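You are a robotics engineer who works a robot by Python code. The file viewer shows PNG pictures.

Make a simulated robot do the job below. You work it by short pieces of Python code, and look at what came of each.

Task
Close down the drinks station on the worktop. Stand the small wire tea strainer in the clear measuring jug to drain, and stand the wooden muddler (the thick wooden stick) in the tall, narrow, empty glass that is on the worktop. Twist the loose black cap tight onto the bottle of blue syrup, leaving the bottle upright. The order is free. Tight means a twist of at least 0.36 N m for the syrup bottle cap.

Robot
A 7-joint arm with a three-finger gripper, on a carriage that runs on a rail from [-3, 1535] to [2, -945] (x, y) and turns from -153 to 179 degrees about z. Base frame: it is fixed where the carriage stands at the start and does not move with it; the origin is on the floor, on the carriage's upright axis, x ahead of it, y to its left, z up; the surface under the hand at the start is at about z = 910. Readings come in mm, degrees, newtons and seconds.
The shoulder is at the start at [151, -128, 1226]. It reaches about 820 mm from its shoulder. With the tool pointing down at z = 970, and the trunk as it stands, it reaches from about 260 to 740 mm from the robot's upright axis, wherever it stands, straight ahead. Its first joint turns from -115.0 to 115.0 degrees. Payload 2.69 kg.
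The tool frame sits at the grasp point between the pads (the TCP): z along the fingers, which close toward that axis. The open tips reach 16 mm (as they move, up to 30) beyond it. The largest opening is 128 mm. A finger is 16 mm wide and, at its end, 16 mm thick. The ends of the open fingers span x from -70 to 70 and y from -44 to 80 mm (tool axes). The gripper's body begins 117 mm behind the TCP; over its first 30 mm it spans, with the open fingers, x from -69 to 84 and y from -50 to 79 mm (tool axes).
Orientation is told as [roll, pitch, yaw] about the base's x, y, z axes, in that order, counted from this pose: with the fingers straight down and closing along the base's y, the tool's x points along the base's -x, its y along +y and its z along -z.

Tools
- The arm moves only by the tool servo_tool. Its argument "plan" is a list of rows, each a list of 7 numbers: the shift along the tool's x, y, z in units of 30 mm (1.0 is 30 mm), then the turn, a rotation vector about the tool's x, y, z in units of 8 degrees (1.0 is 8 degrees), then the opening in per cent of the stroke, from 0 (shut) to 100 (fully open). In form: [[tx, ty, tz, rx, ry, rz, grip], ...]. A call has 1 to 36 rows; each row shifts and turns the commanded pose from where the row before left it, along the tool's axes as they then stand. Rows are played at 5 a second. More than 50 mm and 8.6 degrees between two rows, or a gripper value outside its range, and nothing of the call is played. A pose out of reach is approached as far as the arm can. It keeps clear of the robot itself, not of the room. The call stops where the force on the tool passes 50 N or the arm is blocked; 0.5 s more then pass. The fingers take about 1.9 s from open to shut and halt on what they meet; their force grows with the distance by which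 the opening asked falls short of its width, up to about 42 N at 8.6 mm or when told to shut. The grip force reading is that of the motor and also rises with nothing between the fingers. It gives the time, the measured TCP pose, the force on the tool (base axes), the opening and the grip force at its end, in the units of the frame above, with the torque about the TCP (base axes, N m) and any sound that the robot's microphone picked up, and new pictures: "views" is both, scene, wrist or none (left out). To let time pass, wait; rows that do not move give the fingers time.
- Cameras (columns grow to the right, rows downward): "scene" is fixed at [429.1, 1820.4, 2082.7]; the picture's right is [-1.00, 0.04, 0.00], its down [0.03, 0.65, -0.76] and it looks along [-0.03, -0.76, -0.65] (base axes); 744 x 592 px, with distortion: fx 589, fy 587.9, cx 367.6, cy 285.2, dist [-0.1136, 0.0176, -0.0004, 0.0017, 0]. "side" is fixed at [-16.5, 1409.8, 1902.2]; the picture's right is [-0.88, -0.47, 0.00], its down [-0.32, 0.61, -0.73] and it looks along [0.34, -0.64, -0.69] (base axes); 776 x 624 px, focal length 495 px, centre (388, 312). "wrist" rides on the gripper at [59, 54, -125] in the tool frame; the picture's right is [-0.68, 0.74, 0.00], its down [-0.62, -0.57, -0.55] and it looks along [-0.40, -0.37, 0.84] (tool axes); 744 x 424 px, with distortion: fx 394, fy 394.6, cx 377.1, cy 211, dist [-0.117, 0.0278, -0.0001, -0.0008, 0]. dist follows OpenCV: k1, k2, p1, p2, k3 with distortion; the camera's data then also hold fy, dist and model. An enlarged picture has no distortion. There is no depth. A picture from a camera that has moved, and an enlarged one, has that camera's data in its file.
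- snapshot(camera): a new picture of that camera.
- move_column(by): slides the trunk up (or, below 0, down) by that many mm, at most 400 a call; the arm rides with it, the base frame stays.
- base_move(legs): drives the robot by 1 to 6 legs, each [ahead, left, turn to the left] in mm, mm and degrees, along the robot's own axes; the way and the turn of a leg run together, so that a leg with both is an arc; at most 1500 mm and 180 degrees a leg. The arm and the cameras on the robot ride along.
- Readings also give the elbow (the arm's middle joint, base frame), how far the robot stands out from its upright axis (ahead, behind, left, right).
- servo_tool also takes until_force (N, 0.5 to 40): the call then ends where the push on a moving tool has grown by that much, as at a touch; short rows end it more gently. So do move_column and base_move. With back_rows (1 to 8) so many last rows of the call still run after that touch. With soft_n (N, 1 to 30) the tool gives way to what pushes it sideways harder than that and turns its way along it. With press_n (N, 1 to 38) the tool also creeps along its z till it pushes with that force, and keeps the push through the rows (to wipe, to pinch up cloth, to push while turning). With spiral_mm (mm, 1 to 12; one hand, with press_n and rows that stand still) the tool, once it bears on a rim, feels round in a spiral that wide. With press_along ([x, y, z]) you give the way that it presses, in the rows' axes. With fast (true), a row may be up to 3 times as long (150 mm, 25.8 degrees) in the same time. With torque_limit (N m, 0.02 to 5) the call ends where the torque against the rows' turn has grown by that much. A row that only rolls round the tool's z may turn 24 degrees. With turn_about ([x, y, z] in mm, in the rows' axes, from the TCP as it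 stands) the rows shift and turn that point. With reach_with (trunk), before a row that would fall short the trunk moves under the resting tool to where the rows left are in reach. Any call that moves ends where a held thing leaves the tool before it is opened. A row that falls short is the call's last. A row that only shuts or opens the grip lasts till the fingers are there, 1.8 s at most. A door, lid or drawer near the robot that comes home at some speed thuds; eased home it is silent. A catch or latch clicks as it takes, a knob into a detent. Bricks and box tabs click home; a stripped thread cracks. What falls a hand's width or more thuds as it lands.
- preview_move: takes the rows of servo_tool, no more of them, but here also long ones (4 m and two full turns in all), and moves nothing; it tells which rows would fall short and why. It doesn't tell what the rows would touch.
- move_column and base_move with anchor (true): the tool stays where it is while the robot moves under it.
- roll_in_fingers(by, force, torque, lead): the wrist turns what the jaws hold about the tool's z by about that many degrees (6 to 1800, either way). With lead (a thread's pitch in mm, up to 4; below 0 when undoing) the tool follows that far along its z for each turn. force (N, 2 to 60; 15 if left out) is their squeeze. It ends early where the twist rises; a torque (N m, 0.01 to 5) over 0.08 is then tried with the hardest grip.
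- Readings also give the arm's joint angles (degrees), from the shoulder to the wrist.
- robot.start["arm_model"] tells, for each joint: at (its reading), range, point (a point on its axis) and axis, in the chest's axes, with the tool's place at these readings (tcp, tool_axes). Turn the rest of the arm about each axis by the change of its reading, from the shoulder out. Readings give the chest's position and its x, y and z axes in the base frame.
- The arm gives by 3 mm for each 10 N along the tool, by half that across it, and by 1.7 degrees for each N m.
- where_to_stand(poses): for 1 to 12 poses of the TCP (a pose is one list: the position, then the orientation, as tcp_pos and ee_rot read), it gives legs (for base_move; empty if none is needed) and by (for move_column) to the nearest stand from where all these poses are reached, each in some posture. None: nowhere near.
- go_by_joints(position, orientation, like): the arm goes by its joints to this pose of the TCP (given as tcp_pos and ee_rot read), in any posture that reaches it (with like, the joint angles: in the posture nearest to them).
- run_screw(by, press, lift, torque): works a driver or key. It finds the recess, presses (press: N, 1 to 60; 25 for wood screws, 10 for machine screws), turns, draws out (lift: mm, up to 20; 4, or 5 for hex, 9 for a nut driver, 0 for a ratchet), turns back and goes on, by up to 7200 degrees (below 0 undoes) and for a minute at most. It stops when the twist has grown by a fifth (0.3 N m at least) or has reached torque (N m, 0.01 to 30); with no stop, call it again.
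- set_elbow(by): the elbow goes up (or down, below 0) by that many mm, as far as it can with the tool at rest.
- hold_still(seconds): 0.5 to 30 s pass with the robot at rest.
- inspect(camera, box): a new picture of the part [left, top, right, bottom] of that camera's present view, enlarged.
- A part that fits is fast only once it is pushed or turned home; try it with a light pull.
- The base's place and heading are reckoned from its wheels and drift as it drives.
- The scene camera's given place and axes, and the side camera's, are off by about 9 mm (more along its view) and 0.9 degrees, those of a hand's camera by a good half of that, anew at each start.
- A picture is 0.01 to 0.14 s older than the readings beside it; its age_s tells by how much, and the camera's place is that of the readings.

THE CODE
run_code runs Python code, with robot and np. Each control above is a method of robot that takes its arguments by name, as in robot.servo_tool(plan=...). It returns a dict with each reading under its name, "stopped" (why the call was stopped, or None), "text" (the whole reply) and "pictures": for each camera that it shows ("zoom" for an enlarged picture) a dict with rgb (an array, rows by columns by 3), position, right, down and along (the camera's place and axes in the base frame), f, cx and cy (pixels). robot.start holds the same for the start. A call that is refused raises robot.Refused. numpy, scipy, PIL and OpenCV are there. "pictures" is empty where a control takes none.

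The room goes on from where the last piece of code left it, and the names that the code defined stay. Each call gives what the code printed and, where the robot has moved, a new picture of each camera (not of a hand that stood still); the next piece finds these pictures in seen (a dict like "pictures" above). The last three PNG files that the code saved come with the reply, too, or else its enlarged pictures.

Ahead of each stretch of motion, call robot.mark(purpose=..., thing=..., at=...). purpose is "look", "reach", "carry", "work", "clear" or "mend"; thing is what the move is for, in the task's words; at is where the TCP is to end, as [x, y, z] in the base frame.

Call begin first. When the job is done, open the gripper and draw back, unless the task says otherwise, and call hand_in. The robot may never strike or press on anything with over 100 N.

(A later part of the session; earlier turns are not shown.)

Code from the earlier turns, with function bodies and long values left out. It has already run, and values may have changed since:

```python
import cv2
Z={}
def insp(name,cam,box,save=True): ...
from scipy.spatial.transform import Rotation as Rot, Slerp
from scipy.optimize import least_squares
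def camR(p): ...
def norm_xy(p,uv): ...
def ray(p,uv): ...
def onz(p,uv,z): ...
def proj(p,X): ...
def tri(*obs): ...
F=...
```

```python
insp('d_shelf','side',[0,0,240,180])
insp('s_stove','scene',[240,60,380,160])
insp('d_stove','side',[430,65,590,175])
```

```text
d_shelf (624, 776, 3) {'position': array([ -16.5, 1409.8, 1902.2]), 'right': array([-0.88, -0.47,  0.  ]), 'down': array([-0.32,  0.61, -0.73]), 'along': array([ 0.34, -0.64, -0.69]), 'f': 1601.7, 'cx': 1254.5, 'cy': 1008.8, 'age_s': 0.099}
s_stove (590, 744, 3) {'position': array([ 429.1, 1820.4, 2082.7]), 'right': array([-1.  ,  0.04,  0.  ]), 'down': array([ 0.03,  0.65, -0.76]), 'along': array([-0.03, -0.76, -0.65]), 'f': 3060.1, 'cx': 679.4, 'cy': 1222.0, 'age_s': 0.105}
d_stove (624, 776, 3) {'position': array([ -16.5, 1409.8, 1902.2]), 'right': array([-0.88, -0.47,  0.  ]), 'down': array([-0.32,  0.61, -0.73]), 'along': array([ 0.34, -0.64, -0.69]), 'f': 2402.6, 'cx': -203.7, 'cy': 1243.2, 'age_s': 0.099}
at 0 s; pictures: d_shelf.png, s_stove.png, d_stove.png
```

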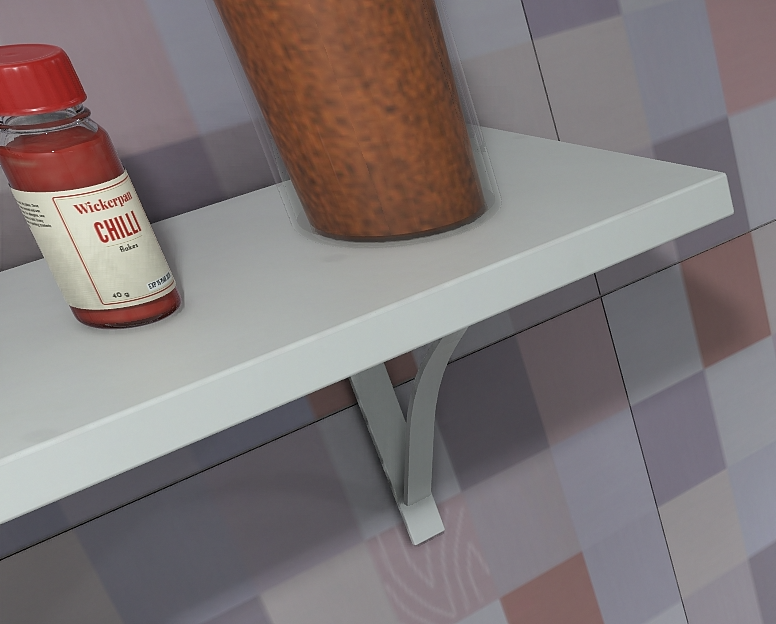

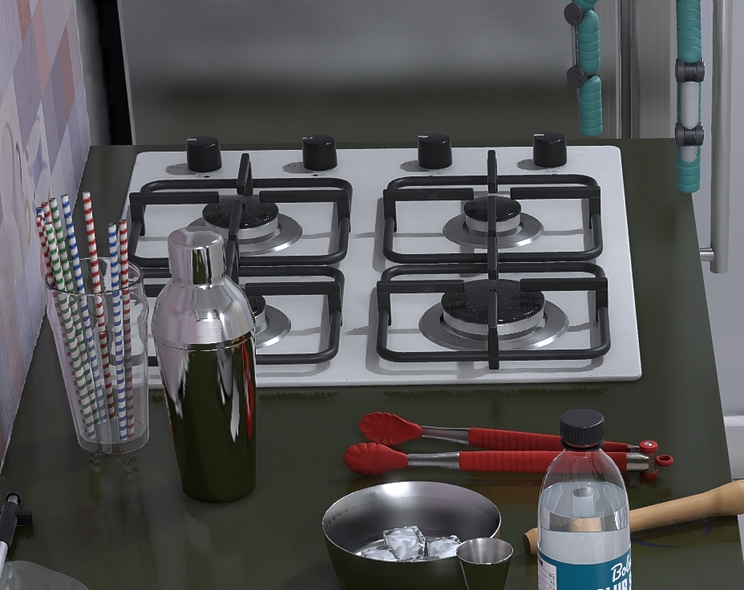

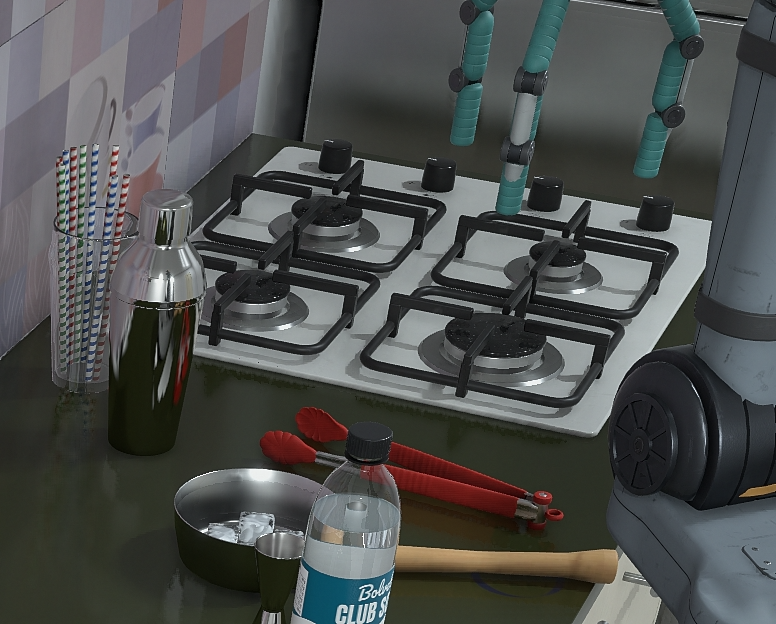

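```python
R0=np.diag([-1.,1,-1])
def toolR(e): return Rot.from_euler('xyz',e,degrees=True).as_matrix()@R0
def eul(R): return Rot.from_matrix(R@R0.T).as_euler('xyz',degrees=True)
F['soda_cap'].append(('w_soda',(410,170.5)))
F['jigger'].append(('w_soda',(279.5,330.5)))
F['tong_pin'].append(('w_mud',(159,411)))
F['tong_ring'].append(('w_mud',(146,371)))
F.update({
'disp1':[('s_scale',(564.5,210.5)),('d_scale',(574,316))],
'disp2':[('s_scale',(620,205)),('d_scale',(619,337.5))],
'disp3':[('s_scale',(618,339)),('d_scale',(514.5,469))],
'disp4':[('s_scale',(560.5,345.5)),('d_scale',(467.5,445.5))],
'H':[('s_scale',(163,363)),('d_scale',(189,264))],
'tr1':[('s_tray',(55,155.5)),('d_tray',(209,125.5))],
'tr2':[('s_tray',(362,94)),('d_tray',(479,166))],
'tr3':[('s_bot',(535,54)),('d_tray',(356,496))],
'tr4':[('s_bot',(25,178)),('d_bot',(328,40.5))],
'shelf':[('s_shelf',(633,416)),('d_shelf',(725,173))],
'chilli':[('s_shelf',(180,455)),('d_shelf',(22,55))],
'k1':[('s_stove',(549,136.5)),('d_stove',(657,199)),('w_stove',(115,321))],
'k2':[('s_stove',(434,138.5)),('d_stove',(547,180)),('w_stove',(205,360))],
'k3':[('s_stove',(318.5,139.5)),('d_stove',(440,162)),('w_stove',(288,395))],
'k4':[('s_stove',(203,140.5)),('d_stove',(336.5,143.5))],
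'wallc':[('s_stove',(91,145.5)),('d_stove',(252,133))],
'stovec':[('s_mud',(482,71)),('d_mud',(619,122)),('w_stove',(297,58))],
'shaker':[('s_stove',(195,238)),('d_stove',(167,200)),('w_stove',(702,350))],
'wine':[('s_tray',(196.5,295.5)),('d_tray',(174,282))],
})
def camtype(n): return {'s':0,'d':1,'w':2}[n[0]]
known={}
T0=np.array(robot.start['tcp_pos']);RT0=toolR(robot.start['ee_rot'])
for k,v in {'thumb':(0,72,15),'fL':(-62.35,-36,15),'fR':(62.35,-36,15)}.items(): known[k]=(T0+RT0@np.array(v),1.2)
ontable={'wallc':(0,1.5),'str_tip':(1.3,1.0),'jug_bot':(3,3)}
samez=[['tr1','tr2','tr3','tr4'],['k1','k2','k3','k4'],['disp1','disp2','disp3','disp4','H']]
sig={'jug_top':5,'jug_bot':4,'gl_in':6,'mud_big':5,'str_c':3,'str_hook':3,'str_tip':3,'chilli':3,'shaker':3,'stovec':2.5,'thumb':2,'fL':2,'fR':2}
def corr(p,c):
    q=dict(p);R=camR(p);R2=R@Rot.from_rotvec(np.radians(c[3:6])).as_matrix()
    q['position']=p['position']+R@c[:3];q['right'],q['down'],q['along']=R2.T
    return q
table_prior=[910,5]
def bundle(verbose=True):
    global CAL,PT,ZT
    names=list(F)
    X0=[tri(*[(Z[n],uv) for n,uv in F[k]])[0] if len(F[k])>1 else known[k][0] for k in names]
    Rs={n:camR(Z[n]) for k in names for n,_ in F[k]}
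    obs=[(i,n,norm_xy(Z[n],uv),Z[n]['f']/sig.get(k,1.2)) for i,k in enumerate(names) for n,uv in F[k]]
    def res(x):
        c=x[:18].reshape(3,6);zt=x[18];P=x[19:].reshape(-1,3);D=dict(zip(names,P));r=[]
        dR=[Rot.from_rotvec(np.radians(ci[3:])).as_matrix() for ci in c]
        for i,n,xy,w in obs:
            t=camtype(n);v=((P[i]-Z[n]['position'])@Rs[n]-c[t,:3])@dR[t]
            r+=list((v[:2]/v[2]-xy)*w)
        for t,s in enumerate([1,1,.55]): r+=list(c[t]/(s*np.array([6,6,12,.6,.6,.6])))
        for k,(X,s) in known.items(): r+=list((D[k]-X)/s)
        for k,(h,s) in ontable.items(): r.append((D[k][2]-zt-h)/s)
        for g in samez:
            z=np.array([D[k][2] for k in g]);r+=list((z-z.mean())/0.4)
        r.append((zt-table_prior[0])/table_prior[1])
        return np.array(r)
    s=least_squares(res,np.r_[np.zeros(18),910,np.ravel(X0)],loss='soft_l1',f_scale=2,x_scale='jac')
    CAL=s.x[:18].reshape(3,6);ZT=s.x[18];PT=dict(zip(names,s.x[19:].reshape(-1,3)))
    sd=np.sqrt(np.diag(np.linalg.inv(s.jac.T@s.jac)))
    print(CAL,ZT,sd[:19],s.cost)
    if verbose:
        r=s.fun[:2*len(obs)].reshape(-1,2)
        for i,k in enumerate(names): print(k,PT[k],sd[19+3*i:22+3*i],[np.round(np.linalg.norm(r[j]),1).item() for j,o in enumerate(obs) if o[0]==i])
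def C(n): return corr(Z[n],CAL[camtype(n)])
bundle()
```

```text
[[ 0.06 -3.07 -2.9   1.04  0.47  0.28]
 [-3.46 -3.86  0.88 -0.14  0.1  -0.02]
 [ 5.25  6.26 -4.02 -0.55  0.34 -0.68]] 908.0366723684101 [4.6  4.18 8.26 0.12 0.13 0.21 3.98 3.59 6.42 0.13 0.13 0.2  2.81 2.17 3.46 0.21 0.2  0.2  3.2 ] 15.714725656165353
thumb [ 322.02 -208.71 1323.8 ] [0.91 1.15 0.92] [0.4, 0.6]
fL [ 384.7  -316.69 1323.75] [0.92 1.16 0.93] [0.1, 0.0]
fR [ 259.85 -316.64 1323.61] [0.92 1.16 0.94] [0.4, 0.4]
bot_top [ 521.93 1025.29 1183.51] [3.6  4.99 3.25] [0.3, 0.2]
cap_top [ 350.86 1220.58  928.4 ] [4.45 5.65 4.02] [0.0, 0.0]
str_tip [741.24 101.46 909.32] [3.26 4.53 3.23] [0.6, 0.5]
str_hook [567.55 180.47 959.38] [2.87 5.31 3.95] [1.3, 1.1]
str_c [612.74 154.87 943.88] [3.   5.38 3.97] [0.3, 0.3]
jug_bot [ 806.24 -147.82  910.4 ] [3.67 6.29 3.94] [0.3, 0.2]
jug_top [ 805.51 -146.59 1054.51] [ 4.61 10.16  5.83] [0.2, 0.1]
gl_top [ 341.04  145.6  1058.55] [1.92 3.83 2.44] [0.0, 0.0]
gl_in [341.63 144.77 918.61] [ 3.14 10.87  8.15] [0.1, 0.1]
soda_cap [ 396.21 -247.64 1143.42] [1.33 3.67 1.88] [0.4, 0.4, 0.1]
tong_pin [ 333.7  -647.51  935.47] [1.72 4.86 2.82] [0.4, 0.5, 0.3]
tong_ring [ 319.73 -644.83  922.42] [1.73 4.85 2.86] [0.5, 0.3, 0.1]
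jigger [ 472.28 -332.87  996.83] [1.73 3.94 2.33] [0.6, 1.2, 0.3]
mud_big [ 248.84 -578.28  919.55] [ 2.76 20.87 10.58] [0.2, 0.2]
disp1 [ 630.6  1185.44  927.74] [4.66 5.64 4.07] [0.3, 0.3]
disp2 [ 606.71 1183.8   927.75] [4.6  5.63 4.07] [0.3, 0.3]
disp3 [ 602.51 1243.77  927.76] [4.72 5.79 4.08] [0.2, 0.2]
disp4 [ 626.49 1245.59  927.8 ] [4.78 5.81 4.08] [0.3, 0.2]
H [ 792.32 1244.84  927.74] [5.28 5.9  4.09] [0.1, 0.1]
tr1 [788.35 516.26 939.54] [3.95 4.7  3.49] [0.5, 0.4]
tr2 [546.42 451.   939.51] [3.04 4.52 3.48] [0.0, 0.0]
tr3 [447.99 809.08 939.48] [3.55 4.66 3.48] [0.5, 0.7]
tr4 [690.34 875.18 939.51] [4.21 4.82 3.49] [0.1, 0.1]
shelf [ 692.35  698.99 1632.34] [2.95 4.49 3.04] [0.1, 0.1]
chilli [ 786.68  983.16 1735.96] [3.89 5.07 3.85] [0.2, 0.2]
k1 [  407.   -1371.56   943.41] [ 2.85 10.54  4.08] [0.4, 0.6, 0.4]
k2 [  526.71 -1372.1    943.39] [ 3.09 10.53  4.08] [0.7, 0.4, 0.5]
k3 [  646.92 -1371.67   943.41] [ 3.42 10.6   4.07] [0.2, 0.0, 0.1]
k4 [  766.97 -1373.71   943.42] [ 3.79 11.1   4.08] [0.4, 0.3]
wallc [  895.49 -1463.07   908.05] [ 4.14 11.16  3.44] [0.3, 0.3]
stovec [ 333.53 -851.05  906.28] [2.21 8.64 4.52] [0.1, 0.5, 1.0]
shaker [ 702.62 -632.6  1130.39] [3.17 6.46 3.42] [0.3, 0.6, 0.8]
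wine [ 648.71  740.83 1003.36] [3.75 4.83 3.83] [0.3, 0.3]
at 0 s; pictures: none, as the robot has not moved
```

```python
def circ(p,pts,z):
    P=np.array([onz(p,uv,z) for uv in pts])[:,:2]
    A=np.c_[2*P,np.ones(len(P))];b=(P**2).sum(1);s=np.linalg.lstsq(A,b,rcond=None)[0]
    r=np.sqrt(s[2]+s[0]**2+s[1]**2);return s[:2],round(2*r,1),np.round(np.linalg.norm(P-s[:2],axis=1)-r,1)
print('glass',circ(C('s_gl'),[(326,147),(483,142),(404,103),(404,185)],1058.5),circ(C('d_gl'),[(329,173),(511,176),(418,124),(420,224)],1058.5))
print('glass bottom', onz(C('s_gl'),(402,487),909),onz(C('s_gl'),(402,459),922),onz(C('s_gl'),(402,459),926))
print('jug',circ(C('s_jug'),[(202,208),(464,188),(333,258),(250,158),(430,149),(240,250),(420,232)],1054.5),circ(C('d_jug'),[(225,147),(530,140),(376,213),(300,84),(280,198),(480,194)],1054.5))
print('jug bot',circ(C('s_jug'),[(266,474),(478,458),(372,520),(372,410)],910),circ(C('d_jug'),[(254,472),(497,472),(376,535),(376,410)],910))
print('cap',circ(C('s_cap'),[(306,290),(444,290),(375,225),(375,356)],928.4),circ(C('d_cap'),[(293,315),(466,275),(392,208),(365,388)],928.4))
print('capbot',onz(C('s_cap'),(375,396),909),onz(C('s_cap'),(375,356),928.4))
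print('neck',circ(C('s_bot'),[(298.5,64),(368,61),(333,36.5),(333,89)],1183.5))
print('ring',tri((C('s_bot'),(336.5,100)),(C('d_bot'),(288,102))), circ(C('s_bot'),[(293.5,101),(380,98),(336,132)],1165))
print('bottle bottom',circ(C('s_bot'),[(288,500),(457,490),(372,548),(320,535),(425,530)],910),circ(C('d_bot'),[(521,490),(410,589),(340,565),(480,562)],910))
for z in (921,924):
  print('mud small end',onz(C('w_mud'),(583,351),z),onz(C('s_mud'),(325,301),z))
  print('mud big end',onz(C('s_mud'),(638,235),z+2),onz(C('d_mud'),(649,312),z+2))
a=onz(C('w_mud'),(583,351),922)
for u,v in [((573,318),(556,369)),((480,287),(462,333)),((380,248),(363,291)),((280,206),(263,250)),((205,173),(187,222)),((150,143),(126,204))]:
    p,q=onz(C('w_mud'),u,923),onz(C('w_mud'),v,923);m=(p+q)/2
    o,d1=ray(C('w_mud'),u);_,d2=ray(C('w_mud'),v)
    print(m,round(np.linalg.norm(m-a),1),'dia',round(np.linalg.norm(m-o)*np.linalg.norm(d1-d2),1))
print('edge',[onz(C(n),uv,909) for n,uv in [('s_mud',(620,275)),('s_gl',(572,305)),('s_cap',(738,300)),('w_mud',(200,100))]])
print('wall',[onz(C(n),uv,909) for n,uv in [('s_jug',(180,505)),('s_jug',(290,100)),('d_jug',(120,490))]])
for k,(u,v) in {'bendA':((357,260),(352,257)),'bendB':((333,276),(329,270)),'tipA':((162,257),(209,201)),'tipB':((150,277),(181,219)),'rootA':((392,254),(392,266)),'rootB':((368,281),(349,287)),'hookB':((538,281),(490,339))}.items():
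    print(k,*tri((C('s_str'),u),(C('d_str'),v)))
```

```text
glass (array([341.06, 145.53]), np.float64(63.7), array([ 0.2,  0.2, -0.2, -0.2])) (array([341.19, 145.45]), np.float64(64.0), array([ 0.1,  0.1, -0.1, -0.1]))
glass bottom [343.23 176.3  909.  ] [343.16 174.28 922.  ] [343.45 179.93 926.  ]
jug (array([ 806.02, -147.18]), np.float64(118.6), array([-0.3,  0.9,  0.1, -1. ,  0.8,  1.6, -2.2])) (array([ 805.76, -147.63]), np.float64(119.0), array([-0. ,  0.5, -0.2, -0.3,  0.5, -0.6]))
jug bot (array([ 806.82, -149.74]), np.float64(101.8), array([-0.5, -0.5,  0.5,  0.5])) (array([ 806.63, -148.95]), np.float64(100.9), array([-0.4, -0.4,  0.4,  0.4]))
cap (array([ 350.86, 1220.53]), np.float64(32.9), array([ 0.1,  0.1, -0.1, -0.1])) (array([ 350.86, 1220.34]), np.float64(32.6), array([ 0.1,  0.1, -0.1, -0.1]))
capbot [ 351.64 1236.86  909.  ] [ 352.15 1236.8   928.4 ]
neck (array([ 522.08, 1025.13]), np.float64(26.8), array([ 0.,  0., -0., -0.]))
ring (array([ 522.38, 1025.46, 1162.25]), [0.3, 0.3]) (array([ 521.89, 1027.33]), np.float64(33.7), array([-0.,  0., -0.]))
bottle bottom (array([ 523.49, 1022.79]), np.float64(78.8), array([ 0.2, -0.1,  0.2, -0.4,  0.1])) (array([ 524.45, 1024.65]), np.float64(77.4), array([-0. , -0.1,  0. ,  0.1]))
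mud small end [ 440.05 -496.02  921.  ] [ 440.65 -495.31  921.  ]
mud big end [ 248.81 -569.98  923.  ] [ 248.09 -572.3   923.  ]
mud small end [ 439.11 -494.53  924.  ] [ 440.62 -489.35  924.  ]
mud big end [ 249.27 -563.82  926.  ] [ 247.29 -566.24  926.  ]
[ 431.64 -498.43  923.  ] 8.7 dia 23.1
[ 394.07 -516.18  923.  ] 50.1 dia 20.9
[ 353.83 -532.78  923.  ] 93.6 dia 19.3
[ 314.51 -548.63  923.  ] 136.0 dia 19.3
[ 285.93 -560.57  923.  ] 167.0 dia 21.1
[ 264.32 -569.39  923.  ] 190.3 dia 26.2
edge [array([ 261.22, -545.18,  909.  ]), array([260.81,  41.34, 909.  ]), array([ 261.23, 1217.33,  909.  ]), array([ 262.6 , -533.08,  909.  ])]
wall [array([ 894.27, -118.05,  909.  ]), array([ 895.32, -536.14,  909.  ]), array([893.  , -87.88, 909.  ])]
bendA [653.07 140.17 938.62] [0.7, 0.7]
bendB [662.96 137.75 929.45] [0.2, 0.2]
tipA [732.92  94.76 910.41] [0.1, 0.1]
tipB [735.95 109.19 910.88] [0.4, 0.4]
rootA [640.38 135.58 937.06] [0.1, 0.1]
rootB [648.39 150.99 935.59] [0.1, 0.1]
hookB [583.01 178.04 952.53] [0.2, 0.2]
at 0 s; pictures: none, as the robot has not moved
```

```python
from scipy.interpolate import CubicSpline, PchipInterpolator
AM=robot.start['arm_model']
def fk(q,chest=np.array([0.1,0.3,1246.8])):
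    R=np.eye(3);t=np.zeros(3);pts=[]
    for i in range(7):
        p=np.array(AM['point'][i]);a=np.array(AM['axis'][i]);a=a/np.linalg.norm(a)
        pts.append(R@p+t)
        Ri=Rot.from_rotvec(a*np.radians(q[i]-AM['at'][i])).as_matrix()
        t=t+R@(p-Ri@p);R=R@Ri
    return R@np.array(AM['tcp'])+t+chest,R@np.array(AM['tool_axes']).T,np.array(pts)+chest
RNG=np.array(AM['range'])
def ik(P,R,q0,chest=np.array([0.1,0.3,1246.8]),w=0.02):
    def f(q):
        p,r,_=fk(q,chest);return np.r_[p-P,300*Rot.from_matrix(r@R.T).as_rotvec(),w*(q-q0)]
    s=least_squares(f,np.clip(q0,RNG[:,0]+.1,RNG[:,1]-.1),bounds=(RNG[:,0],RNG[:,1]));return s.x,np.linalg.norm(s.fun[:6])
S=dict(robot.start)
def cur(): return np.array(S['tcp_pos'],float),toolR(S['ee_rot'])
def upd(r,show=True):
    global S
    S={**S,**r}
    if show: print(r['text'])
    return r
def to_rows(poses,start=None):
    P,R=start or cur();rows=[]
    for p,r,g in poses:
        rows.append([*(R.T@(p-P)/30),*(np.degrees(Rot.from_matrix(R.T@r).as_rotvec())/8),float(g)]);P,R=p,r
    return [[float(x) for x in r] for r in rows]
def path(wps,g0,start=None,v=42,w=7.5,blend=0.35,ramp=2.5):
    """wps: (pos,R,grip). Blended polyline, eased in and out."""
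    P,R=start or cur();K=[(P,R,g0)]+[(np.array(p,float),r,g) for p,r,g in wps]
    d=[max(np.linalg.norm(b[0]-a[0])/v,np.degrees(Rot.from_matrix(a[1].T@b[1]).magnitude())/w,1e-3) for a,b in zip(K,K[1:])]
    T=np.r_[0,np.cumsum(d)];tt=np.linspace(0,T[-1],1500)
    Q=Slerp(T,Rot.from_matrix([k[1] for k in K]))(tt).as_quat()
    for i in range(1,len(Q)):
        if Q[i]@Q[i-1]<0:Q[i]*=-1
    X=np.c_[np.array([np.interp(tt,T,[k[0][j] for k in K]) for j in range(3)]).T,Q,np.interp(tt,T,[k[2] for k in K])]
    if len(d)>1:
        h=max(1,int(min(2.5,blend*2*min(d))/T[-1]*1500))
        Xp=np.r_[2*X[0]-X[h:0:-1],X,2*X[-1]-X[-2:-h-2:-1]]
        X=np.array([np.convolve(Xp[:,j],np.ones(2*h+1)/(2*h+1),'valid') for j in range(8)]).T
    n=max(2,int(np.ceil(T[-1])))
    while True:
        i=np.arange(n)+.5;sp=np.minimum(1,np.minimum(i,n-i)/ramp)
        if sp.sum()>=T[-1]:break
        n+=1
    ts=np.cumsum(sp)/sp.sum()*T[-1]
    Y=np.array([np.interp(ts,tt,X[:,j]) for j in range(8)]).T
    return [(y[:3],Rot.from_quat(y[3:7]).as_matrix(),float(np.clip(y[7],0,100))) for y in Y]
def Rz(a): return Rot.from_euler('z',a,degrees=True).as_matrix()
def Rax(ax,a): return Rot.from_rotvec(np.array(ax)/np.linalg.norm(ax)*np.radians(a)).as_matrix()
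def Rhor(phi,down=0): return toolR([0,-90+down,phi])
mud_s=np.array([440.3,-495.8,921]);mud_b=np.array([248.5,-575.5,923]);u=(mud_s-mud_b)/np.linalg.norm(mud_s-mud_b)
yaw_m=np.degrees(np.arctan2(u[1],u[0]));print(yaw_m,np.linalg.norm(mud_s-mud_b))
G=mud_s-33*u;Rm=toolR([0,0,yaw_m]);GL=np.array([341.1,145.5])
p1=path([([G[0],G[1],1200],Rm,55),([G[0],G[1],940],Rm,40)],100)
for phi in (110,125,140):
    Rg=Rhor(phi);Pg=np.r_[GL,1265]-18*Rg[:,2]
    p2=path([([G[0]+10,G[1]+20,1200],Rm,0),([440,-200,1310],toolR([0,-40,(yaw_m+phi)/2]),0),(Pg,Rg,0)],0,start=p1[-1][:2])
    p3=path([(Pg-[0,0,165],Rg,0)],0,start=p2[-1][:2])
    allp=p1+p2+p3;q=np.array(S['joint angles']);print(phi,len(p1),len(p2),len(p3))
    for i,(p,r,g) in enumerate(allp):
        q,e=ik(p,r,q)
        if i%5==0 or i==len(allp)-1: print(i,p.round(),q.round(),round(e,1),'sh',fk(q)[2][2].round(),'el',fk(q)[2][3].round(),'wr',fk(q)[2][5].round())
    r=robot.preview_move(plan=to_rows(allp[1::2]+allp[-1:]));print(r['text'],r.keys())
```

```text
22.564693294882673 207.70972533803032
110 16 26 7
0 [ 325. -287. 1335.] [ 55. -13.  -4.  83. -45. 126. -88.] 0.0 sh [ 150. -128. 1247.] el [ 161. -138. 1536.] wr [ 325. -288. 1615.]
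5 [ 382. -435. 1244.] [  60.  -10.   25.   66.  -35.  108. -101.] 0.0 sh [ 138. -136. 1247.] el [ 234. -254. 1493.] wr [ 382. -435. 1524.]
10 [ 410. -508. 1091.] [ 62.  -9.  46.  65. -24.  82. -99.] 0.0 sh [ 133. -139. 1247.] el [ 272. -324. 1421.] wr [ 410. -508. 1371.]
15 [ 410. -508.  940.] [ 63. -10.  61.  72. -14.  54. -90.] 0.0 sh [ 131. -140. 1247.] el [ 293. -354. 1355.] wr [ 410. -508. 1220.]
20 [ 416. -497. 1093.] [ 62. -10.  45.  67. -23.  81. -97.] 0.0 sh [ 134. -138. 1247.] el [ 274. -316. 1427.] wr [ 416. -497. 1373.]
25 [ 426. -404. 1232.] [  63.  -13.   29.   64.  -23.  109. -120.] 0.0 sh [ 131. -140. 1247.] el [ 239. -269. 1482.] wr [ 389. -449. 1506.]
30 [ 434. -226. 1294.] [  67.  -24.   14.   84.   -4.  116. -145.] 0.0 sh [ 120. -145. 1247.] el [ 195. -216. 1517.] wr [ 365. -379. 1518.]
35 [ 396.  -46. 1289.] [  66.  -37.   13.  112.   13.  118. -168.] 0.0 sh [ 123. -143. 1247.] el [ 209. -192. 1519.] wr [ 393. -296. 1414.]
40 [ 349.  121. 1266.] [ 112. -113.   50.   77.   31.  128. -172.] 22.8 sh [   1. -145. 1247.] el [ 245. -140. 1403.] wr [ 452. -135. 1290.]
45 [ 347.  129. 1165.] [ 112. -116.   69.   61.   31.  126. -172.] 49.5 sh [   1. -145. 1247.] el [ 282. -127. 1316.] wr [ 482. -114. 1192.]
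48 [ 347.  129. 1100.] [ 112. -114.  108.    2.   25.  146. -169.] 42.0 sh [   1. -145. 1247.] el [ 264. -134. 1127.] wr [ 495. -124. 1081.]
would fall short: row 20, 21, 22, 23, 24, 25 (row 20: the arm would meet the robot's body; short by 30.0 mm and 6.0 degrees; another posture of the arm reaches the last pose; with reach_with the robot looks for a place from which the rows are in reach) dict_keys(['stopped', 'text', 'would fall short', 'pictures'])
125 16 27 7
0 [ 325. -287. 1335.] [ 55. -13.  -4.  83. -45. 126. -88.] 0.0 sh [ 150. -128. 1247.] el [ 161. -138. 1536.] wr [ 325. -288. 1615.]
5 [ 382. -435. 1244.] [  60.  -10.   25.   66.  -35.  108. -101.] 0.0 sh [ 138. -136. 1247.] el [ 234. -254. 1493.] wr [ 382. -435. 1524.]
10 [ 410. -508. 1091.] [ 62.  -9.  46.  65. -24.  82. -99.] 0.0 sh [ 133. -139. 1247.] el [ 272. -324. 1421.] wr [ 410. -508. 1371.]
15 [ 410. -508.  940.] [ 63. -10.  61.  72. -14.  54. -90.] 0.0 sh [ 131. -140. 1247.] el [ 293. -354. 1355.] wr [ 410. -508. 1220.]
20 [ 416. -496. 1096.] [ 62. -10.  44.  67. -23.  81. -98.] 0.0 sh [ 134. -138. 1247.] el [ 274. -316. 1428.] wr [ 416. -496. 1376.]
25 [ 426. -407. 1231.] [  63.  -13.   30.   62.  -25.  111. -123.] 0.0 sh [ 132. -139. 1247.] el [ 243. -273. 1478.] wr [ 393. -453. 1505.]
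30 [ 435. -241. 1291.] [  67.  -24.   18.   77.  -11.  123. -151.] 0.0 sh [ 121. -144. 1247.] el [ 212. -230. 1508.] wr [ 383. -391. 1522.]
35 [ 405.  -70. 1292.] [  66.  -37.   19.   97.   -0.  129. -171.] 0.0 sh [ 125. -143. 1247.] el [ 237. -203. 1507.] wr [ 435. -310. 1434.]
40 [ 359.  103. 1269.] [ 112. -114.   66.   40.   11.  154. -172.] 22.6 sh [   1. -145. 1247.] el [ 278. -134. 1330.] wr [ 512. -125. 1299.]
45 [ 351.  131. 1200.] [ 112. -118.   94.    2.   12.  164. -172.] 13.6 sh [   1. -145. 1247.] el [ 284. -116. 1190.] wr [ 518.  -91. 1200.]
49 [ 351.  131. 1100.] [ 109. -116.  105.    2.   16.  153. -172.] 20.6 sh [   9. -148. 1247.] el [ 276. -118. 1140.] wr [ 508.  -91. 1107.]
would fall short: row 20, 21, 22, 23, 24, 25, 26 (row 20: joint 7 at its end (1 is at the shoulder); short by 36.0 mm and 8.0 degrees; another posture of the arm reaches the last pose; with reach_with the robot looks for a place from which the rows are in reach) dict_keys(['stopped', 'text', 'would fall short', 'pictures'])
140 16 29 7
0 [ 325. -287. 1335.] [ 55. -13.  -4.  83. -45. 126. -88.] 0.0 sh [ 150. -128. 1247.] el [ 161. -138. 1536.] wr [ 325. -288. 1615.]
5 [ 382. -435. 1244.] [  60.  -10.   25.   66.  -35.  108. -101.] 0.0 sh [ 138. -136. 1247.] el [ 234. -254. 1493.] wr [ 382. -435. 1524.]
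10 [ 410. -508. 1091.] [ 62.  -9.  46.  65. -24.  82. -99.] 0.0 sh [ 133. -139. 1247.] el [ 272. -324. 1421.] wr [ 410. -508. 1371.]
15 [ 410. -508.  940.] [ 63. -10.  61.  72. -14.  54. -90.] 0.0 sh [ 131. -140. 1247.] el [ 293. -354. 1355.] wr [ 410. -508. 1220.]
20 [ 416. -497. 1093.] [ 62. -10.  45.  67. -23.  81. -97.] 0.0 sh [ 134. -138. 1247.] el [ 274. -316. 1427.] wr [ 416. -497. 1373.]
25 [ 425. -418. 1227.] [  62.  -12.   33.   58.  -28.  113. -124.] 0.0 sh [ 133. -139. 1247.] el [ 250. -280. 1470.] wr [ 399. -460. 1502.]
30 [ 435. -270. 1283.] [  66.  -22.   23.   69.  -18.  128. -154.] 0.0 sh [ 124. -143. 1247.] el [ 227. -244. 1497.] wr [ 395. -408. 1524.]
35 [ 418. -115. 1299.] [  77.  -50.   28.   74.  -12.  141. -172.] 0.0 sh [  96. -152. 1247.] el [ 246. -228. 1483.] wr [ 456. -334. 1469.]
40 [ 378.   45. 1277.] [  96.  -95.   51.   59.    2.  148. -172.] 42.8 sh [  45. -156. 1247.] el [ 289. -158. 1402.] wr [ 521. -159. 1357.]
45 [ 355.  134. 1258.] [  97. -111.   80.   17.   10.  164. -172.] 59.8 sh [  40. -155. 1247.] el [ 320.  -86. 1260.] wr [ 549.  -30. 1267.]
50 [ 355.  134. 1107.] [  92. -107.  103.    2.   11.  158. -172.] 63.5 sh [  54. -157. 1247.] el [ 318.  -89. 1150.] wr [ 545.  -31. 1125.]
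51 [ 355.  134. 1100.] [  92. -106.  103.    2.   11.  157. -172.] 64.1 sh [  55. -157. 1247.] el [ 318.  -89. 1147.] wr [ 545.  -31. 1119.]
would fall short: row 19, 20, 21, 22, 23, 24, 25, 26, 27 (row 19: joint 7 at its end (1 is at the shoulder); short by 32.0 mm and 8.0 degrees; another posture of the arm reaches the last pose; with reach_with the robot looks for a place from which the rows are in reach) dict_keys(['stopped', 'text', 'would fall short', 'pictures'])
at 0 s; pictures: scene, wrist, side
```

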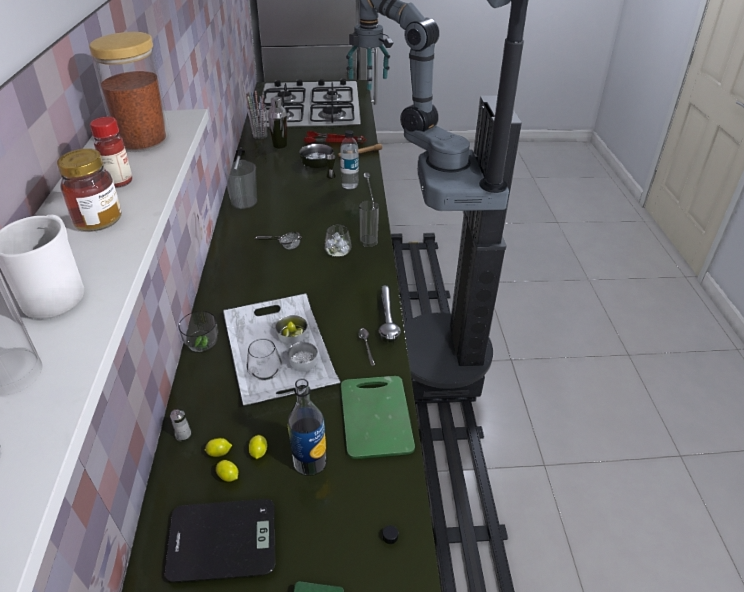

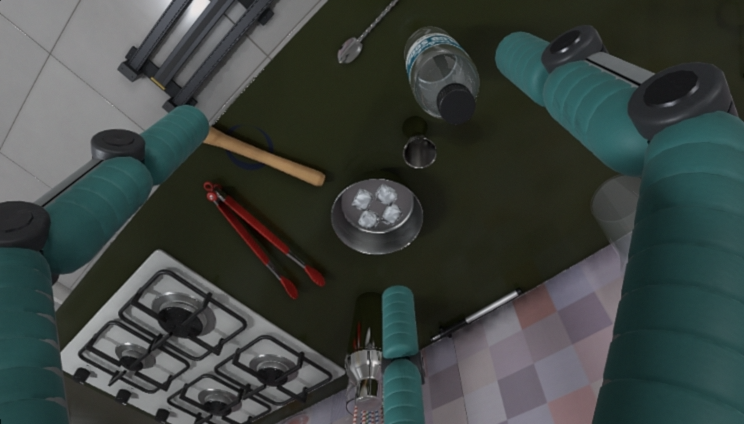

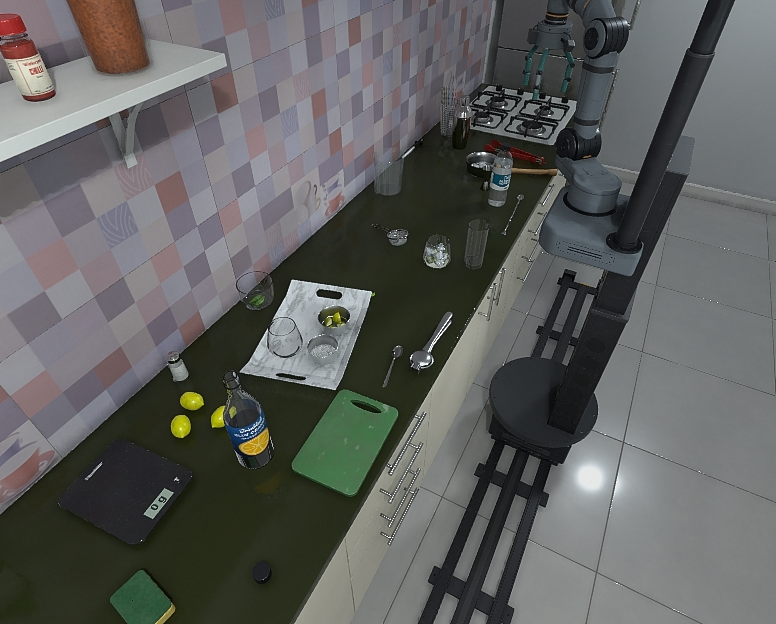

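```python
FL=np.diag([-1.,-1,1])
def show(allp,q=None,chest=None,step=5):
    q=np.array(S['joint angles']) if q is None else q
    chest=np.array(S['chest position']) if chest is None else chest
    for i,(p,r,g) in enumerate(allp):
        q,e=ik(p,r,q,chest)
        if i%step==0 or i==len(allp)-1:
            J=fk(q,chest)[2];print(i,p.round(),q.round(),round(e,1),'sh',J[2].round(),'el',J[3].round(),'wr',J[5].round())
    return q
def prev(allp):
    k=int(np.ceil(len(allp)/35));sel=allp[k-1::k]
    if sel[-1] is not allp[-1]: sel=sel+allp[-1:]
    r=robot.preview_move(plan=to_rows(sel));print('x%d'%k,len(sel),r['text']);return r
Rmf=Rm@FL
p1=path([([380,-420,1250],toolR([0,0,-80]),70),([G[0],G[1],1100],Rmf,45),([G[0],G[1],940],Rmf,40)],100)
for phi in (90,100,110):
    Rg=Rhor(phi)@FL;Pg=np.r_[GL,1265]-18*Rg[:,2]
    p2=path([([G[0]+10,G[1]+20,1200],Rmf,0),([440,-200,1310],toolR([0,-40,(yaw_m+phi)/2])@FL,0),(Pg,Rg,0)],0,start=p1[-1][:2])
    p3=path([(Pg-[0,0,165],Rg,0)],0,start=p2[-1][:2])
    print(phi,len(p1),len(p2),len(p3));show(p1+p2+p3,step=7);prev(p1+p2+p3)
for phi in (45,60,75,90):
  for fl in (np.eye(3),FL):
    Rg=Rhor(phi,2)@fl;Pg=np.r_[GL,1265]-18*Rg[:,2]
    r=robot.where_to_stand(poses=[[*map(float,Pg),*map(float,eul(Rg))],[*map(float,Pg-[0,0,165]),*map(float,eul(Rg))],[float(G[0]),float(G[1]),940,*map(float,eul(Rm@fl))]])
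    print(phi,fl[0,0],r['text'])
```

```text
90 28 25 7
0 [ 324. -283. 1337.] [ 55. -13.  -5.  83. -45. 127. -86.] 0.0 sh [ 151. -128. 1247.] el [ 160. -136. 1536.] wr [ 324. -284. 1617.]
7 [ 358. -367. 1284.] [ 50.   2.  10.  79. -36. 111. -38.] 0.0 sh [ 161. -120. 1247.] el [ 213. -185. 1524.] wr [ 358. -367. 1564.]
14 [ 388. -443. 1211.] [ 44.  13.  27.  71. -30.  99.  13.] 0.0 sh [ 173. -109. 1247.] el [ 260. -245. 1487.] wr [ 388. -443. 1491.]
21 [ 407. -499. 1105.] [ 38.  23.  45.  63. -25.  85.  63.] 0.0 sh [ 184.  -96. 1247.] el [ 294. -296. 1425.] wr [ 407. -499. 1385.]
28 [ 410. -508.  948.] [ 33.  30.  63.  65. -16.  60.  78.] 0.0 sh [ 192.  -84. 1247.] el [ 317. -326. 1346.] wr [ 410. -508. 1228.]
35 [ 421. -458. 1193.] [ 40.  19.  37.  58. -28. 104.  62.] 0.0 sh [ 180. -101. 1247.] el [ 283. -271. 1457.] wr [ 405. -473. 1472.]
42 [ 432. -210. 1296.] [ 41.  18.   6.  96.  -5. 118.  26.] 0.0 sh [ 179. -102. 1247.] el [ 214. -158. 1529.] wr [ 337. -358. 1514.]
49 [ 362.   58. 1275.] [ 18.  36.   9. 147.   1. 120. -23.] 0.0 sh [ 210.  -48. 1247.] el [ 257. -114. 1525.] wr [ 331. -215. 1325.]
56 [ 341.  128. 1165.] [-16.  72.  51. 140.   5.  97. -36.] 0.0 sh [ 211.   43. 1247.] el [ 347. -161. 1400.] wr [ 341. -153. 1165.]
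59 [ 341.  128. 1100.] [-17.  74.  66. 132.   8.  90. -36.] 0.0 sh [ 210.   47. 1247.] el [ 362. -184. 1333.] wr [ 341. -153. 1100.]
x2 30 every row is in reach
100 28 25 7
0 [ 324. -283. 1337.] [ 55. -13.  -5.  83. -45. 127. -86.] 0.0 sh [ 151. -128. 1247.] el [ 160. -136. 1536.] wr [ 324. -284. 1617.]
7 [ 358. -367. 1284.] [ 50.   2.  10.  79. -36. 111. -38.] 0.0 sh [ 161. -120. 1247.] el [ 213. -185. 1524.] wr [ 358. -367. 1564.]
14 [ 388. -443. 1211.] [ 44.  13.  27.  71. -30.  99.  13.] 0.0 sh [ 173. -109. 1247.] el [ 260. -245. 1487.] wr [ 388. -443. 1491.]
21 [ 407. -499. 1105.] [ 38.  23.  45.  63. -25.  85.  63.] 0.0 sh [ 184.  -96. 1247.] el [ 294. -296. 1425.] wr [ 407. -499. 1385.]
28 [ 410. -508.  948.] [ 33.  30.  63.  65. -16.  60.  78.] 0.0 sh [ 192.  -84. 1247.] el [ 317. -326. 1346.] wr [ 410. -508. 1228.]
35 [ 421. -457. 1193.] [ 40.  18.  37.  58. -28. 104.  61.] 0.0 sh [ 180. -101. 1247.] el [ 283. -272. 1456.] wr [ 405. -473. 1473.]
42 [ 432. -208. 1296.] [ 42.  14.   9.  93.  -8. 122.  22.] 0.0 sh [ 177. -105. 1247.] el [ 220. -170. 1525.] wr [ 351. -365. 1513.]
49 [ 364.   59. 1274.] [ 31.   5.  12. 142.  10. 118. -17.] 0.0 sh [ 194.  -81. 1247.] el [ 271. -138. 1520.] wr [ 377. -216. 1324.]
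56 [ 344.  128. 1165.] [  3.  36.  51. 142.  13.  96. -38.] 0.0 sh [ 217.   -7. 1247.] el [ 409. -161. 1399.] wr [ 393. -148. 1165.]
59 [ 344.  128. 1100.] [  2.  38.  66. 134.  17.  89. -40.] 0.0 sh [ 217.   -4. 1247.] el [ 431. -180. 1330.] wr [ 393. -148. 1100.]
x2 30 every row is in reach
110 28 26 7
0 [ 324. -283. 1337.] [ 55. -13.  -5.  83. -45. 127. -86.] 0.0 sh [ 151. -128. 1247.] el [ 160. -136. 1536.] wr [ 324. -284. 1617.]
7 [ 358. -367. 1284.] [ 50.   2.  10.  79. -36. 111. -38.] 0.0 sh [ 161. -120. 1247.] el [ 213. -185. 1524.] wr [ 358. -367. 1564.]
14 [ 388. -443. 1211.] [ 44.  13.  27.  71. -30.  99.  13.] 0.0 sh [ 173. -109. 1247.] el [ 260. -245. 1487.] wr [ 388. -443. 1491.]
21 [ 407. -499. 1105.] [ 38.  23.  45.  63. -25.  85.  63.] 0.0 sh [ 184.  -96. 1247.] el [ 294. -296. 1425.] wr [ 407. -499. 1385.]
28 [ 410. -508.  948.] [ 33.  30.  63.  65. -16.  60.  78.] 0.0 sh [ 192.  -84. 1247.] el [ 317. -326. 1346.] wr [ 410. -508. 1228.]
35 [ 421. -460. 1192.] [ 41.  18.  37.  57. -29. 105.  61.] 0.0 sh [ 179. -102. 1247.] el [ 284. -275. 1454.] wr [ 407. -475. 1471.]
42 [ 434. -226. 1294.] [ 44.  11.  12.  87. -12. 124.  21.] 0.0 sh [ 174. -108. 1247.] el [ 229. -186. 1520.] wr [ 365. -379. 1518.]
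49 [ 376.   27. 1279.] [ 35.  -1.  14. 129.   3. 125. -12.] 0.0 sh [ 189.  -89. 1247.] el [ 274. -146. 1518.] wr [ 413. -241. 1352.]
56 [ 347.  129. 1200.] [ 22.  -5.  43. 139.  18. 108. -36.] 0.0 sh [ 205.  -59. 1247.] el [ 415. -126. 1434.] wr [ 443. -135. 1200.]
60 [ 347.  129. 1100.] [ 22.  -4.  65. 130.  24.  97. -41.] 0.0 sh [ 206.  -58. 1247.] el [ 468. -143. 1334.] wr [ 443. -135. 1100.]
x2 31 every row is in reach
45 1.0 legs: [[0.4, -223.4, 0.0]]
by: -100.0
45 -1.0 legs: [[0.4, -223.4, 0.0]]
by: -100.0
60 1.0 legs: [[0.4, -223.4, 0.0]]
by: 100.0
60 -1.0 legs: [[0.4, -223.4, 0.0]]
by: 100.0
75 1.0 legs: [[0.3, -148.4, 0.0]]
by: 0.0
75 -1.0 legs: [[0.3, -148.4, 0.0]]
by: 0.0
90 1.0 legs: [[0.1, -73.4, 0.0]]
by: 0.0
90 -1.0 legs: [[0.1, -73.4, 0.0]]
by: 0.0
at 0 s; pictures: scene, wrist, side
```

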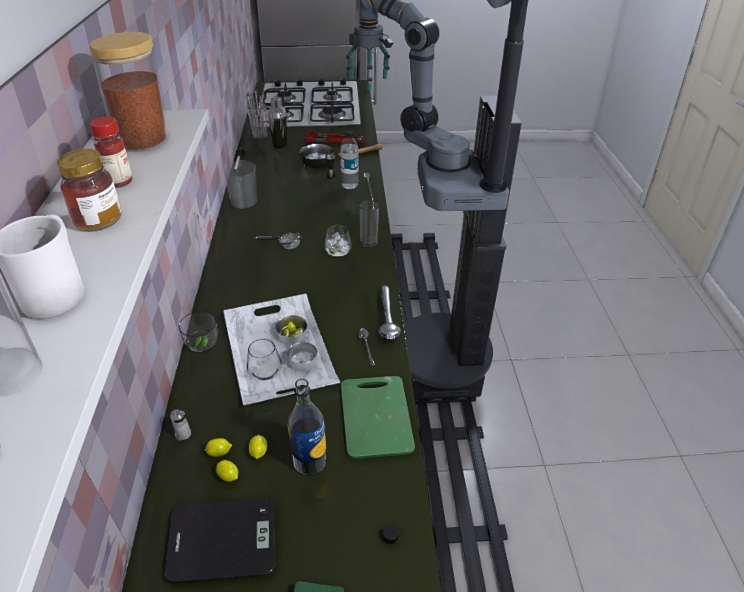

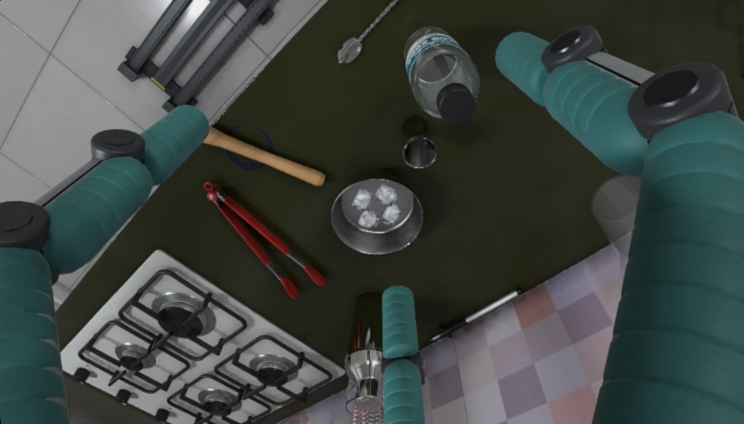

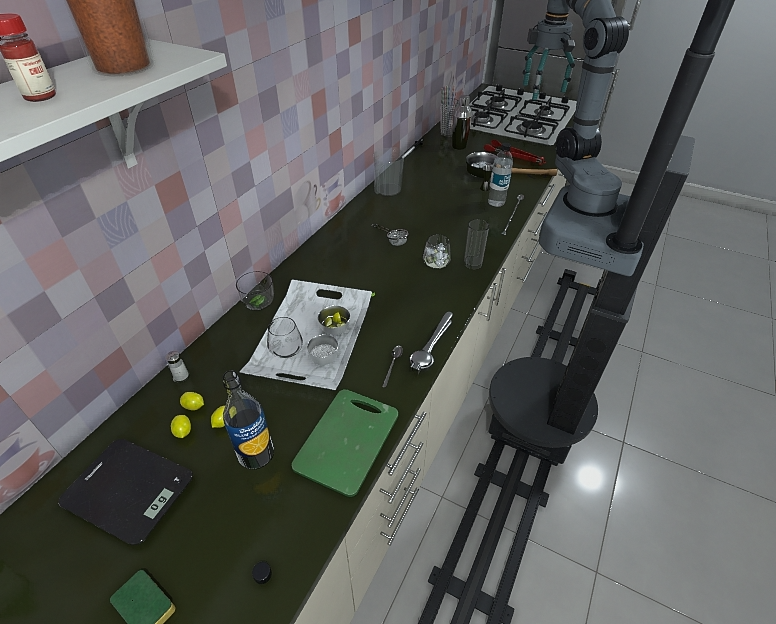

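```python
G=mud_s-32*u
p1=path([([G[0],G[1],1020],Rmf,45)],100,w=8.3)
p1b=path([([G[0],G[1],940],Rmf,45)],45,start=p1[-1][:2])
for phi,dn in ((115,0),(120,0),(125,0),(130,0)):
    Rg=Rhor(phi,dn)@FL;Pg=np.r_[GL,1260]-18*Rg[:,2]
    p2=path([([G[0]+10,G[1]+20,1170],Rmf,0),([440,-200,1300],toolR([0,-40,(yaw_m+phi)/2])@FL,0),(Pg,Rg,0)],0,start=p1b[-1][:2])
    p3=path([(Pg-[0,0,165],Rg,0)],0,start=p2[-1][:2])
    p4=path([(Pg-[0,0,155]-55*Rg[:,2],Rg,0),([600,60,1130],toolR([0,-30,50])@FL,0),([705,118,1010],toolR([0,0,-24])@FL,0),([705,118,937],toolR([0,0,-24])@FL,0)],0,start=p3[-1][:2])
    print(phi,len(p1),len(p2),len(p3),len(p4));show(p1+p1b+p2+p3+p4,step=9);prev(p1+p1b+p2+p3+p4)
```

```text
115 22 25 7 28
0 [ 323. -283. 1336.] [ 55. -12.  -5.  84. -45. 127. -85.] 0.0 sh [ 151. -128. 1247.] el [ 159. -135. 1536.] wr [ 324. -284. 1616.]
9 [ 362. -383. 1196.] [ 46.   9.  13.  96. -24.  84.  -8.] 0.0 sh [ 170. -112. 1247.] el [ 228. -194. 1518.] wr [ 362. -383. 1476.]
18 [ 403. -487. 1049.] [ 40.  21.  46.  76. -19.  68.  64.] 0.0 sh [ 181. -100. 1247.] el [ 295. -299. 1423.] wr [ 403. -487. 1329.]
27 [ 411. -507.  948.] [ 38.  23.  62.  69. -15.  58.  81.] 0.0 sh [ 183.  -97. 1247.] el [ 314. -332. 1353.] wr [ 411. -507. 1228.]
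36 [ 429. -372. 1223.] [ 45.  12.  25.  74. -18. 106.  47.] 0.0 sh [ 172. -110. 1247.] el [ 254. -239. 1493.] wr [ 382. -437. 1491.]
45 [ 397.  -47. 1281.] [ 44.  -6.  12. 115.  -1. 127.  -1.] 0.0 sh [ 172. -110. 1247.] el [ 247. -169. 1520.] wr [ 410. -297. 1407.]
54 [ 349.  129. 1195.] [ 28. -17.  45. 133.  18. 112. -34.] 0.0 sh [ 199.  -73. 1247.] el [ 422. -116. 1427.] wr [ 467. -125. 1195.]
63 [ 419.   75. 1110.] [ 31. -11.  52. 122.  25.  98. -19.] 0.0 sh [ 194.  -82. 1247.] el [ 426. -170. 1395.] wr [ 483. -191. 1167.]
72 [ 593.   61. 1128.] [  6.   2.  15. 122.  38.  43.  71.] 0.0 sh [ 216.  -15. 1247.] el [ 325.  -31. 1515.] wr [ 506.  -56. 1366.]
81 [ 685.  107. 1033.] [-36.  35.  53.  66. -15.  65. 172.] 0.0 sh [ 187.   93. 1247.] el [ 437.   95. 1393.] wr [ 657.   97. 1311.]
86 [705. 118. 937.] [-40.  38.  92.   2. -32. 104. 172.] 7.0 sh [ 181.  100. 1247.] el [ 467.  107. 1201.] wr [ 702.  113. 1219.]
x3 29 would fall short: row 29 (row 29: joint 4, 7 at its end (1 is at the shoulder); short by 12.0 mm and 1.0 degrees; another posture of the arm reaches the last pose; with reach_with the robot looks for a place from which the rows are in reach)
120 22 26 7 28
0 [ 323. -283. 1336.] [ 55. -12.  -5.  84. -45. 127. -85.] 0.0 sh [ 151. -128. 1247.] el [ 159. -135. 1536.] wr [ 324. -284. 1616.]
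9 [ 362. -383. 1196.] [ 46.   9.  13.  96. -24.  84.  -8.] 0.0 sh [ 170. -112. 1247.] el [ 228. -194. 1518.] wr [ 362. -383. 1476.]
18 [ 403. -487. 1049.] [ 40.  21.  46.  76. -19.  68.  64.] 0.0 sh [ 181. -100. 1247.] el [ 295. -299. 1423.] wr [ 403. -487. 1329.]
27 [ 411. -507.  948.] [ 38.  23.  62.  69. -15.  58.  81.] 0.0 sh [ 183.  -97. 1247.] el [ 314. -332. 1353.] wr [ 411. -507. 1228.]
36 [ 428. -382. 1218.] [ 45.  12.  27.  72. -20. 106.  48.] 0.0 sh [ 171. -111. 1247.] el [ 258. -244. 1488.] wr [ 387. -442. 1488.]
45 [ 405.  -73. 1285.] [ 46.  -7.  14. 107.  -6. 130.   0.] 0.0 sh [ 169. -113. 1247.] el [ 248. -177. 1518.] wr [ 418. -313. 1428.]
54 [ 350.  130. 1231.] [ 28. -21.  38. 128.  11. 121. -31.] 0.0 sh [ 198.  -74. 1247.] el [ 403. -101. 1450.] wr [ 490. -113. 1231.]
63 [ 405.   80. 1108.] [ 32. -15.  59. 113.  16. 107. -24.] 0.0 sh [ 194.  -82. 1247.] el [ 446. -158. 1366.] wr [ 511. -177. 1141.]
72 [ 572.   63. 1127.] [ 12.  -1.  17. 125.  44.  51.  54.] 0.0 sh [ 214.  -33. 1247.] el [ 328.  -56. 1511.] wr [ 497.  -88. 1350.]
81 [ 675.  101. 1045.] [-19.  14.  42.  85.  -9.  51. 171.] 0.0 sh [ 209.   50. 1247.] el [ 428.   67. 1435.] wr [ 633.   83. 1321.]
87 [705. 118. 937.] [-40.  38.  92.   2. -32. 104. 172.] 7.0 sh [ 181.  100. 1247.] el [ 467.  107. 1201.] wr [ 702.  113. 1219.]
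x3 30 would fall short: row 29, 30 (row 29: joint 4, 7 at its end (1 is at the shoulder); short by 6.0 mm and 1.0 degrees; another posture of the arm reaches the last pose; with reach_with the robot looks for a place from which the rows are in reach)
125 22 26 7 29
0 [ 323. -283. 1336.] [ 55. -12.  -5.  84. -45. 127. -85.] 0.0 sh [ 151. -128. 1247.] el [ 159. -135. 1536.] wr [ 324. -284. 1616.]
9 [ 362. -383. 1196.] [ 46.   9.  13.  96. -24.  84.  -8.] 0.0 sh [ 170. -112. 1247.] el [ 228. -194. 1518.] wr [ 362. -383. 1476.]
18 [ 403. -487. 1049.] [ 40.  21.  46.  76. -19.  68.  64.] 0.0 sh [ 181. -100. 1247.] el [ 295. -299. 1423.] wr [ 403. -487. 1329.]
27 [ 411. -507.  948.] [ 38.  23.  62.  69. -15.  58.  81.] 0.0 sh [ 183.  -97. 1247.] el [ 314. -332. 1353.] wr [ 411. -507. 1228.]
36 [ 428. -379. 1219.] [ 45.  11.  27.  72. -20. 107.  47.] 0.0 sh [ 171. -111. 1247.] el [ 258. -245. 1488.] wr [ 388. -442. 1489.]
45 [ 406.  -72. 1285.] [ 47. -10.  16. 104.  -8. 132.  -2.] 0.0 sh [ 168. -114. 1247.] el [ 258. -180. 1514.] wr [ 434. -311. 1428.]
54 [ 351.  131. 1231.] [ 29. -24.  40. 122.   8. 126. -31.] 0.0 sh [ 198.  -75. 1247.] el [ 410.  -91. 1443.] wr [ 512.  -99. 1231.]
63 [ 408.   83. 1108.] [ 31. -18.  61. 107.  12. 113. -23.] 0.0 sh [ 194.  -81. 1247.] el [ 454. -144. 1357.] wr [ 536. -164. 1137.]
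72 [ 561.   65. 1126.] [ 16.  -4.  19. 124.  44.  56.  47.] 0.0 sh [ 211.  -43. 1247.] el [ 336.  -70. 1507.] wr [ 499. -105. 1340.]
81 [ 666.   96. 1055.] [-17.  14.  38.  92.  -4.  46. 163.] 0.0 sh [ 210.   47. 1247.] el [ 414.   59. 1452.] wr [ 614.   71. 1329.]
88 [705. 118. 937.] [-40.  38.  92.   2. -32. 104. 172.] 7.0 sh [ 181.  100. 1247.] el [ 467.  107. 1201.] wr [ 702.  113. 1219.]
x3 30 would fall short: row 30 (row 30: joint 4, 7 at its end (1 is at the shoulder); short by 21.0 mm and 0.0 degrees; another posture of the arm reaches the last pose; with reach_with the robot looks for a place from which the rows are in reach)
130 22 27 7 29
0 [ 323. -283. 1336.] [ 55. -12.  -5.  84. -45. 127. -85.] 0.0 sh [ 151. -128. 1247.] el [ 159. -135. 1536.] wr [ 324. -284. 1616.]
9 [ 362. -383. 1196.] [ 46.   9.  13.  96. -24.  84.  -8.] 0.0 sh [ 170. -112. 1247.] el [ 228. -194. 1518.] wr [ 362. -383. 1476.]
18 [ 403. -487. 1049.] [ 40.  21.  46.  76. -19.  68.  64.] 0.0 sh [ 181. -100. 1247.] el [ 295. -299. 1423.] wr [ 403. -487. 1329.]
27 [ 411. -507.  948.] [ 38.  23.  62.  69. -15.  58.  81.] 0.0 sh [ 183.  -97. 1247.] el [ 314. -332. 1353.] wr [ 411. -507. 1228.]
36 [ 427. -388. 1215.] [ 45.  11.  28.  70. -21. 107.  48.] 0.0 sh [ 170. -111. 1247.] el [ 262. -250. 1484.] wr [ 391. -447. 1486.]
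45 [ 413.  -97. 1288.] [ 48. -11.  17.  98. -12. 135.  -1.] 0.0 sh [ 165. -117. 1247.] el [ 258. -188. 1511.] wr [ 438. -326. 1446.]
54 [ 353.  132. 1253.] [ 29. -28.  38. 117.   2. 134. -31.] 0.0 sh [ 197.  -77. 1247.] el [ 403.  -80. 1450.] wr [ 533.  -83. 1253.]
63 [ 395.   90. 1106.] [ 30. -22.  66.  99.   3. 123. -30.] 0.0 sh [ 196.  -79. 1247.] el [ 470. -119. 1331.] wr [ 564. -133. 1116.]
72 [ 543.   68. 1123.] [ 21.  -8.  24. 122.  42.  65.  36.] 0.0 sh [ 206.  -57. 1247.] el [ 352.  -92. 1494.] wr [ 505. -129. 1319.]
81 [ 655.   90. 1067.] [-14.  12.  33. 100.   2.  40. 151.] 0.0 sh [ 212.   39. 1247.] el [ 397.   46. 1470.] wr [ 592.   53. 1338.]
89 [705. 118. 937.] [-40.  38.  92.   2. -32. 104. 172.] 7.0 sh [ 181.  100. 1247.] el [ 467.  107. 1201.] wr [ 702.  113. 1219.]
x3 30 would fall short: row 30 (row 30: joint 4, 7 at its end (1 is at the shoulder); short by 12.0 mm and 1.0 degrees; another posture of the arm reaches the last pose; with reach_with the robot looks for a place from which the rows are in reach)
at 0 s; pictures: scene, wrist, side
```

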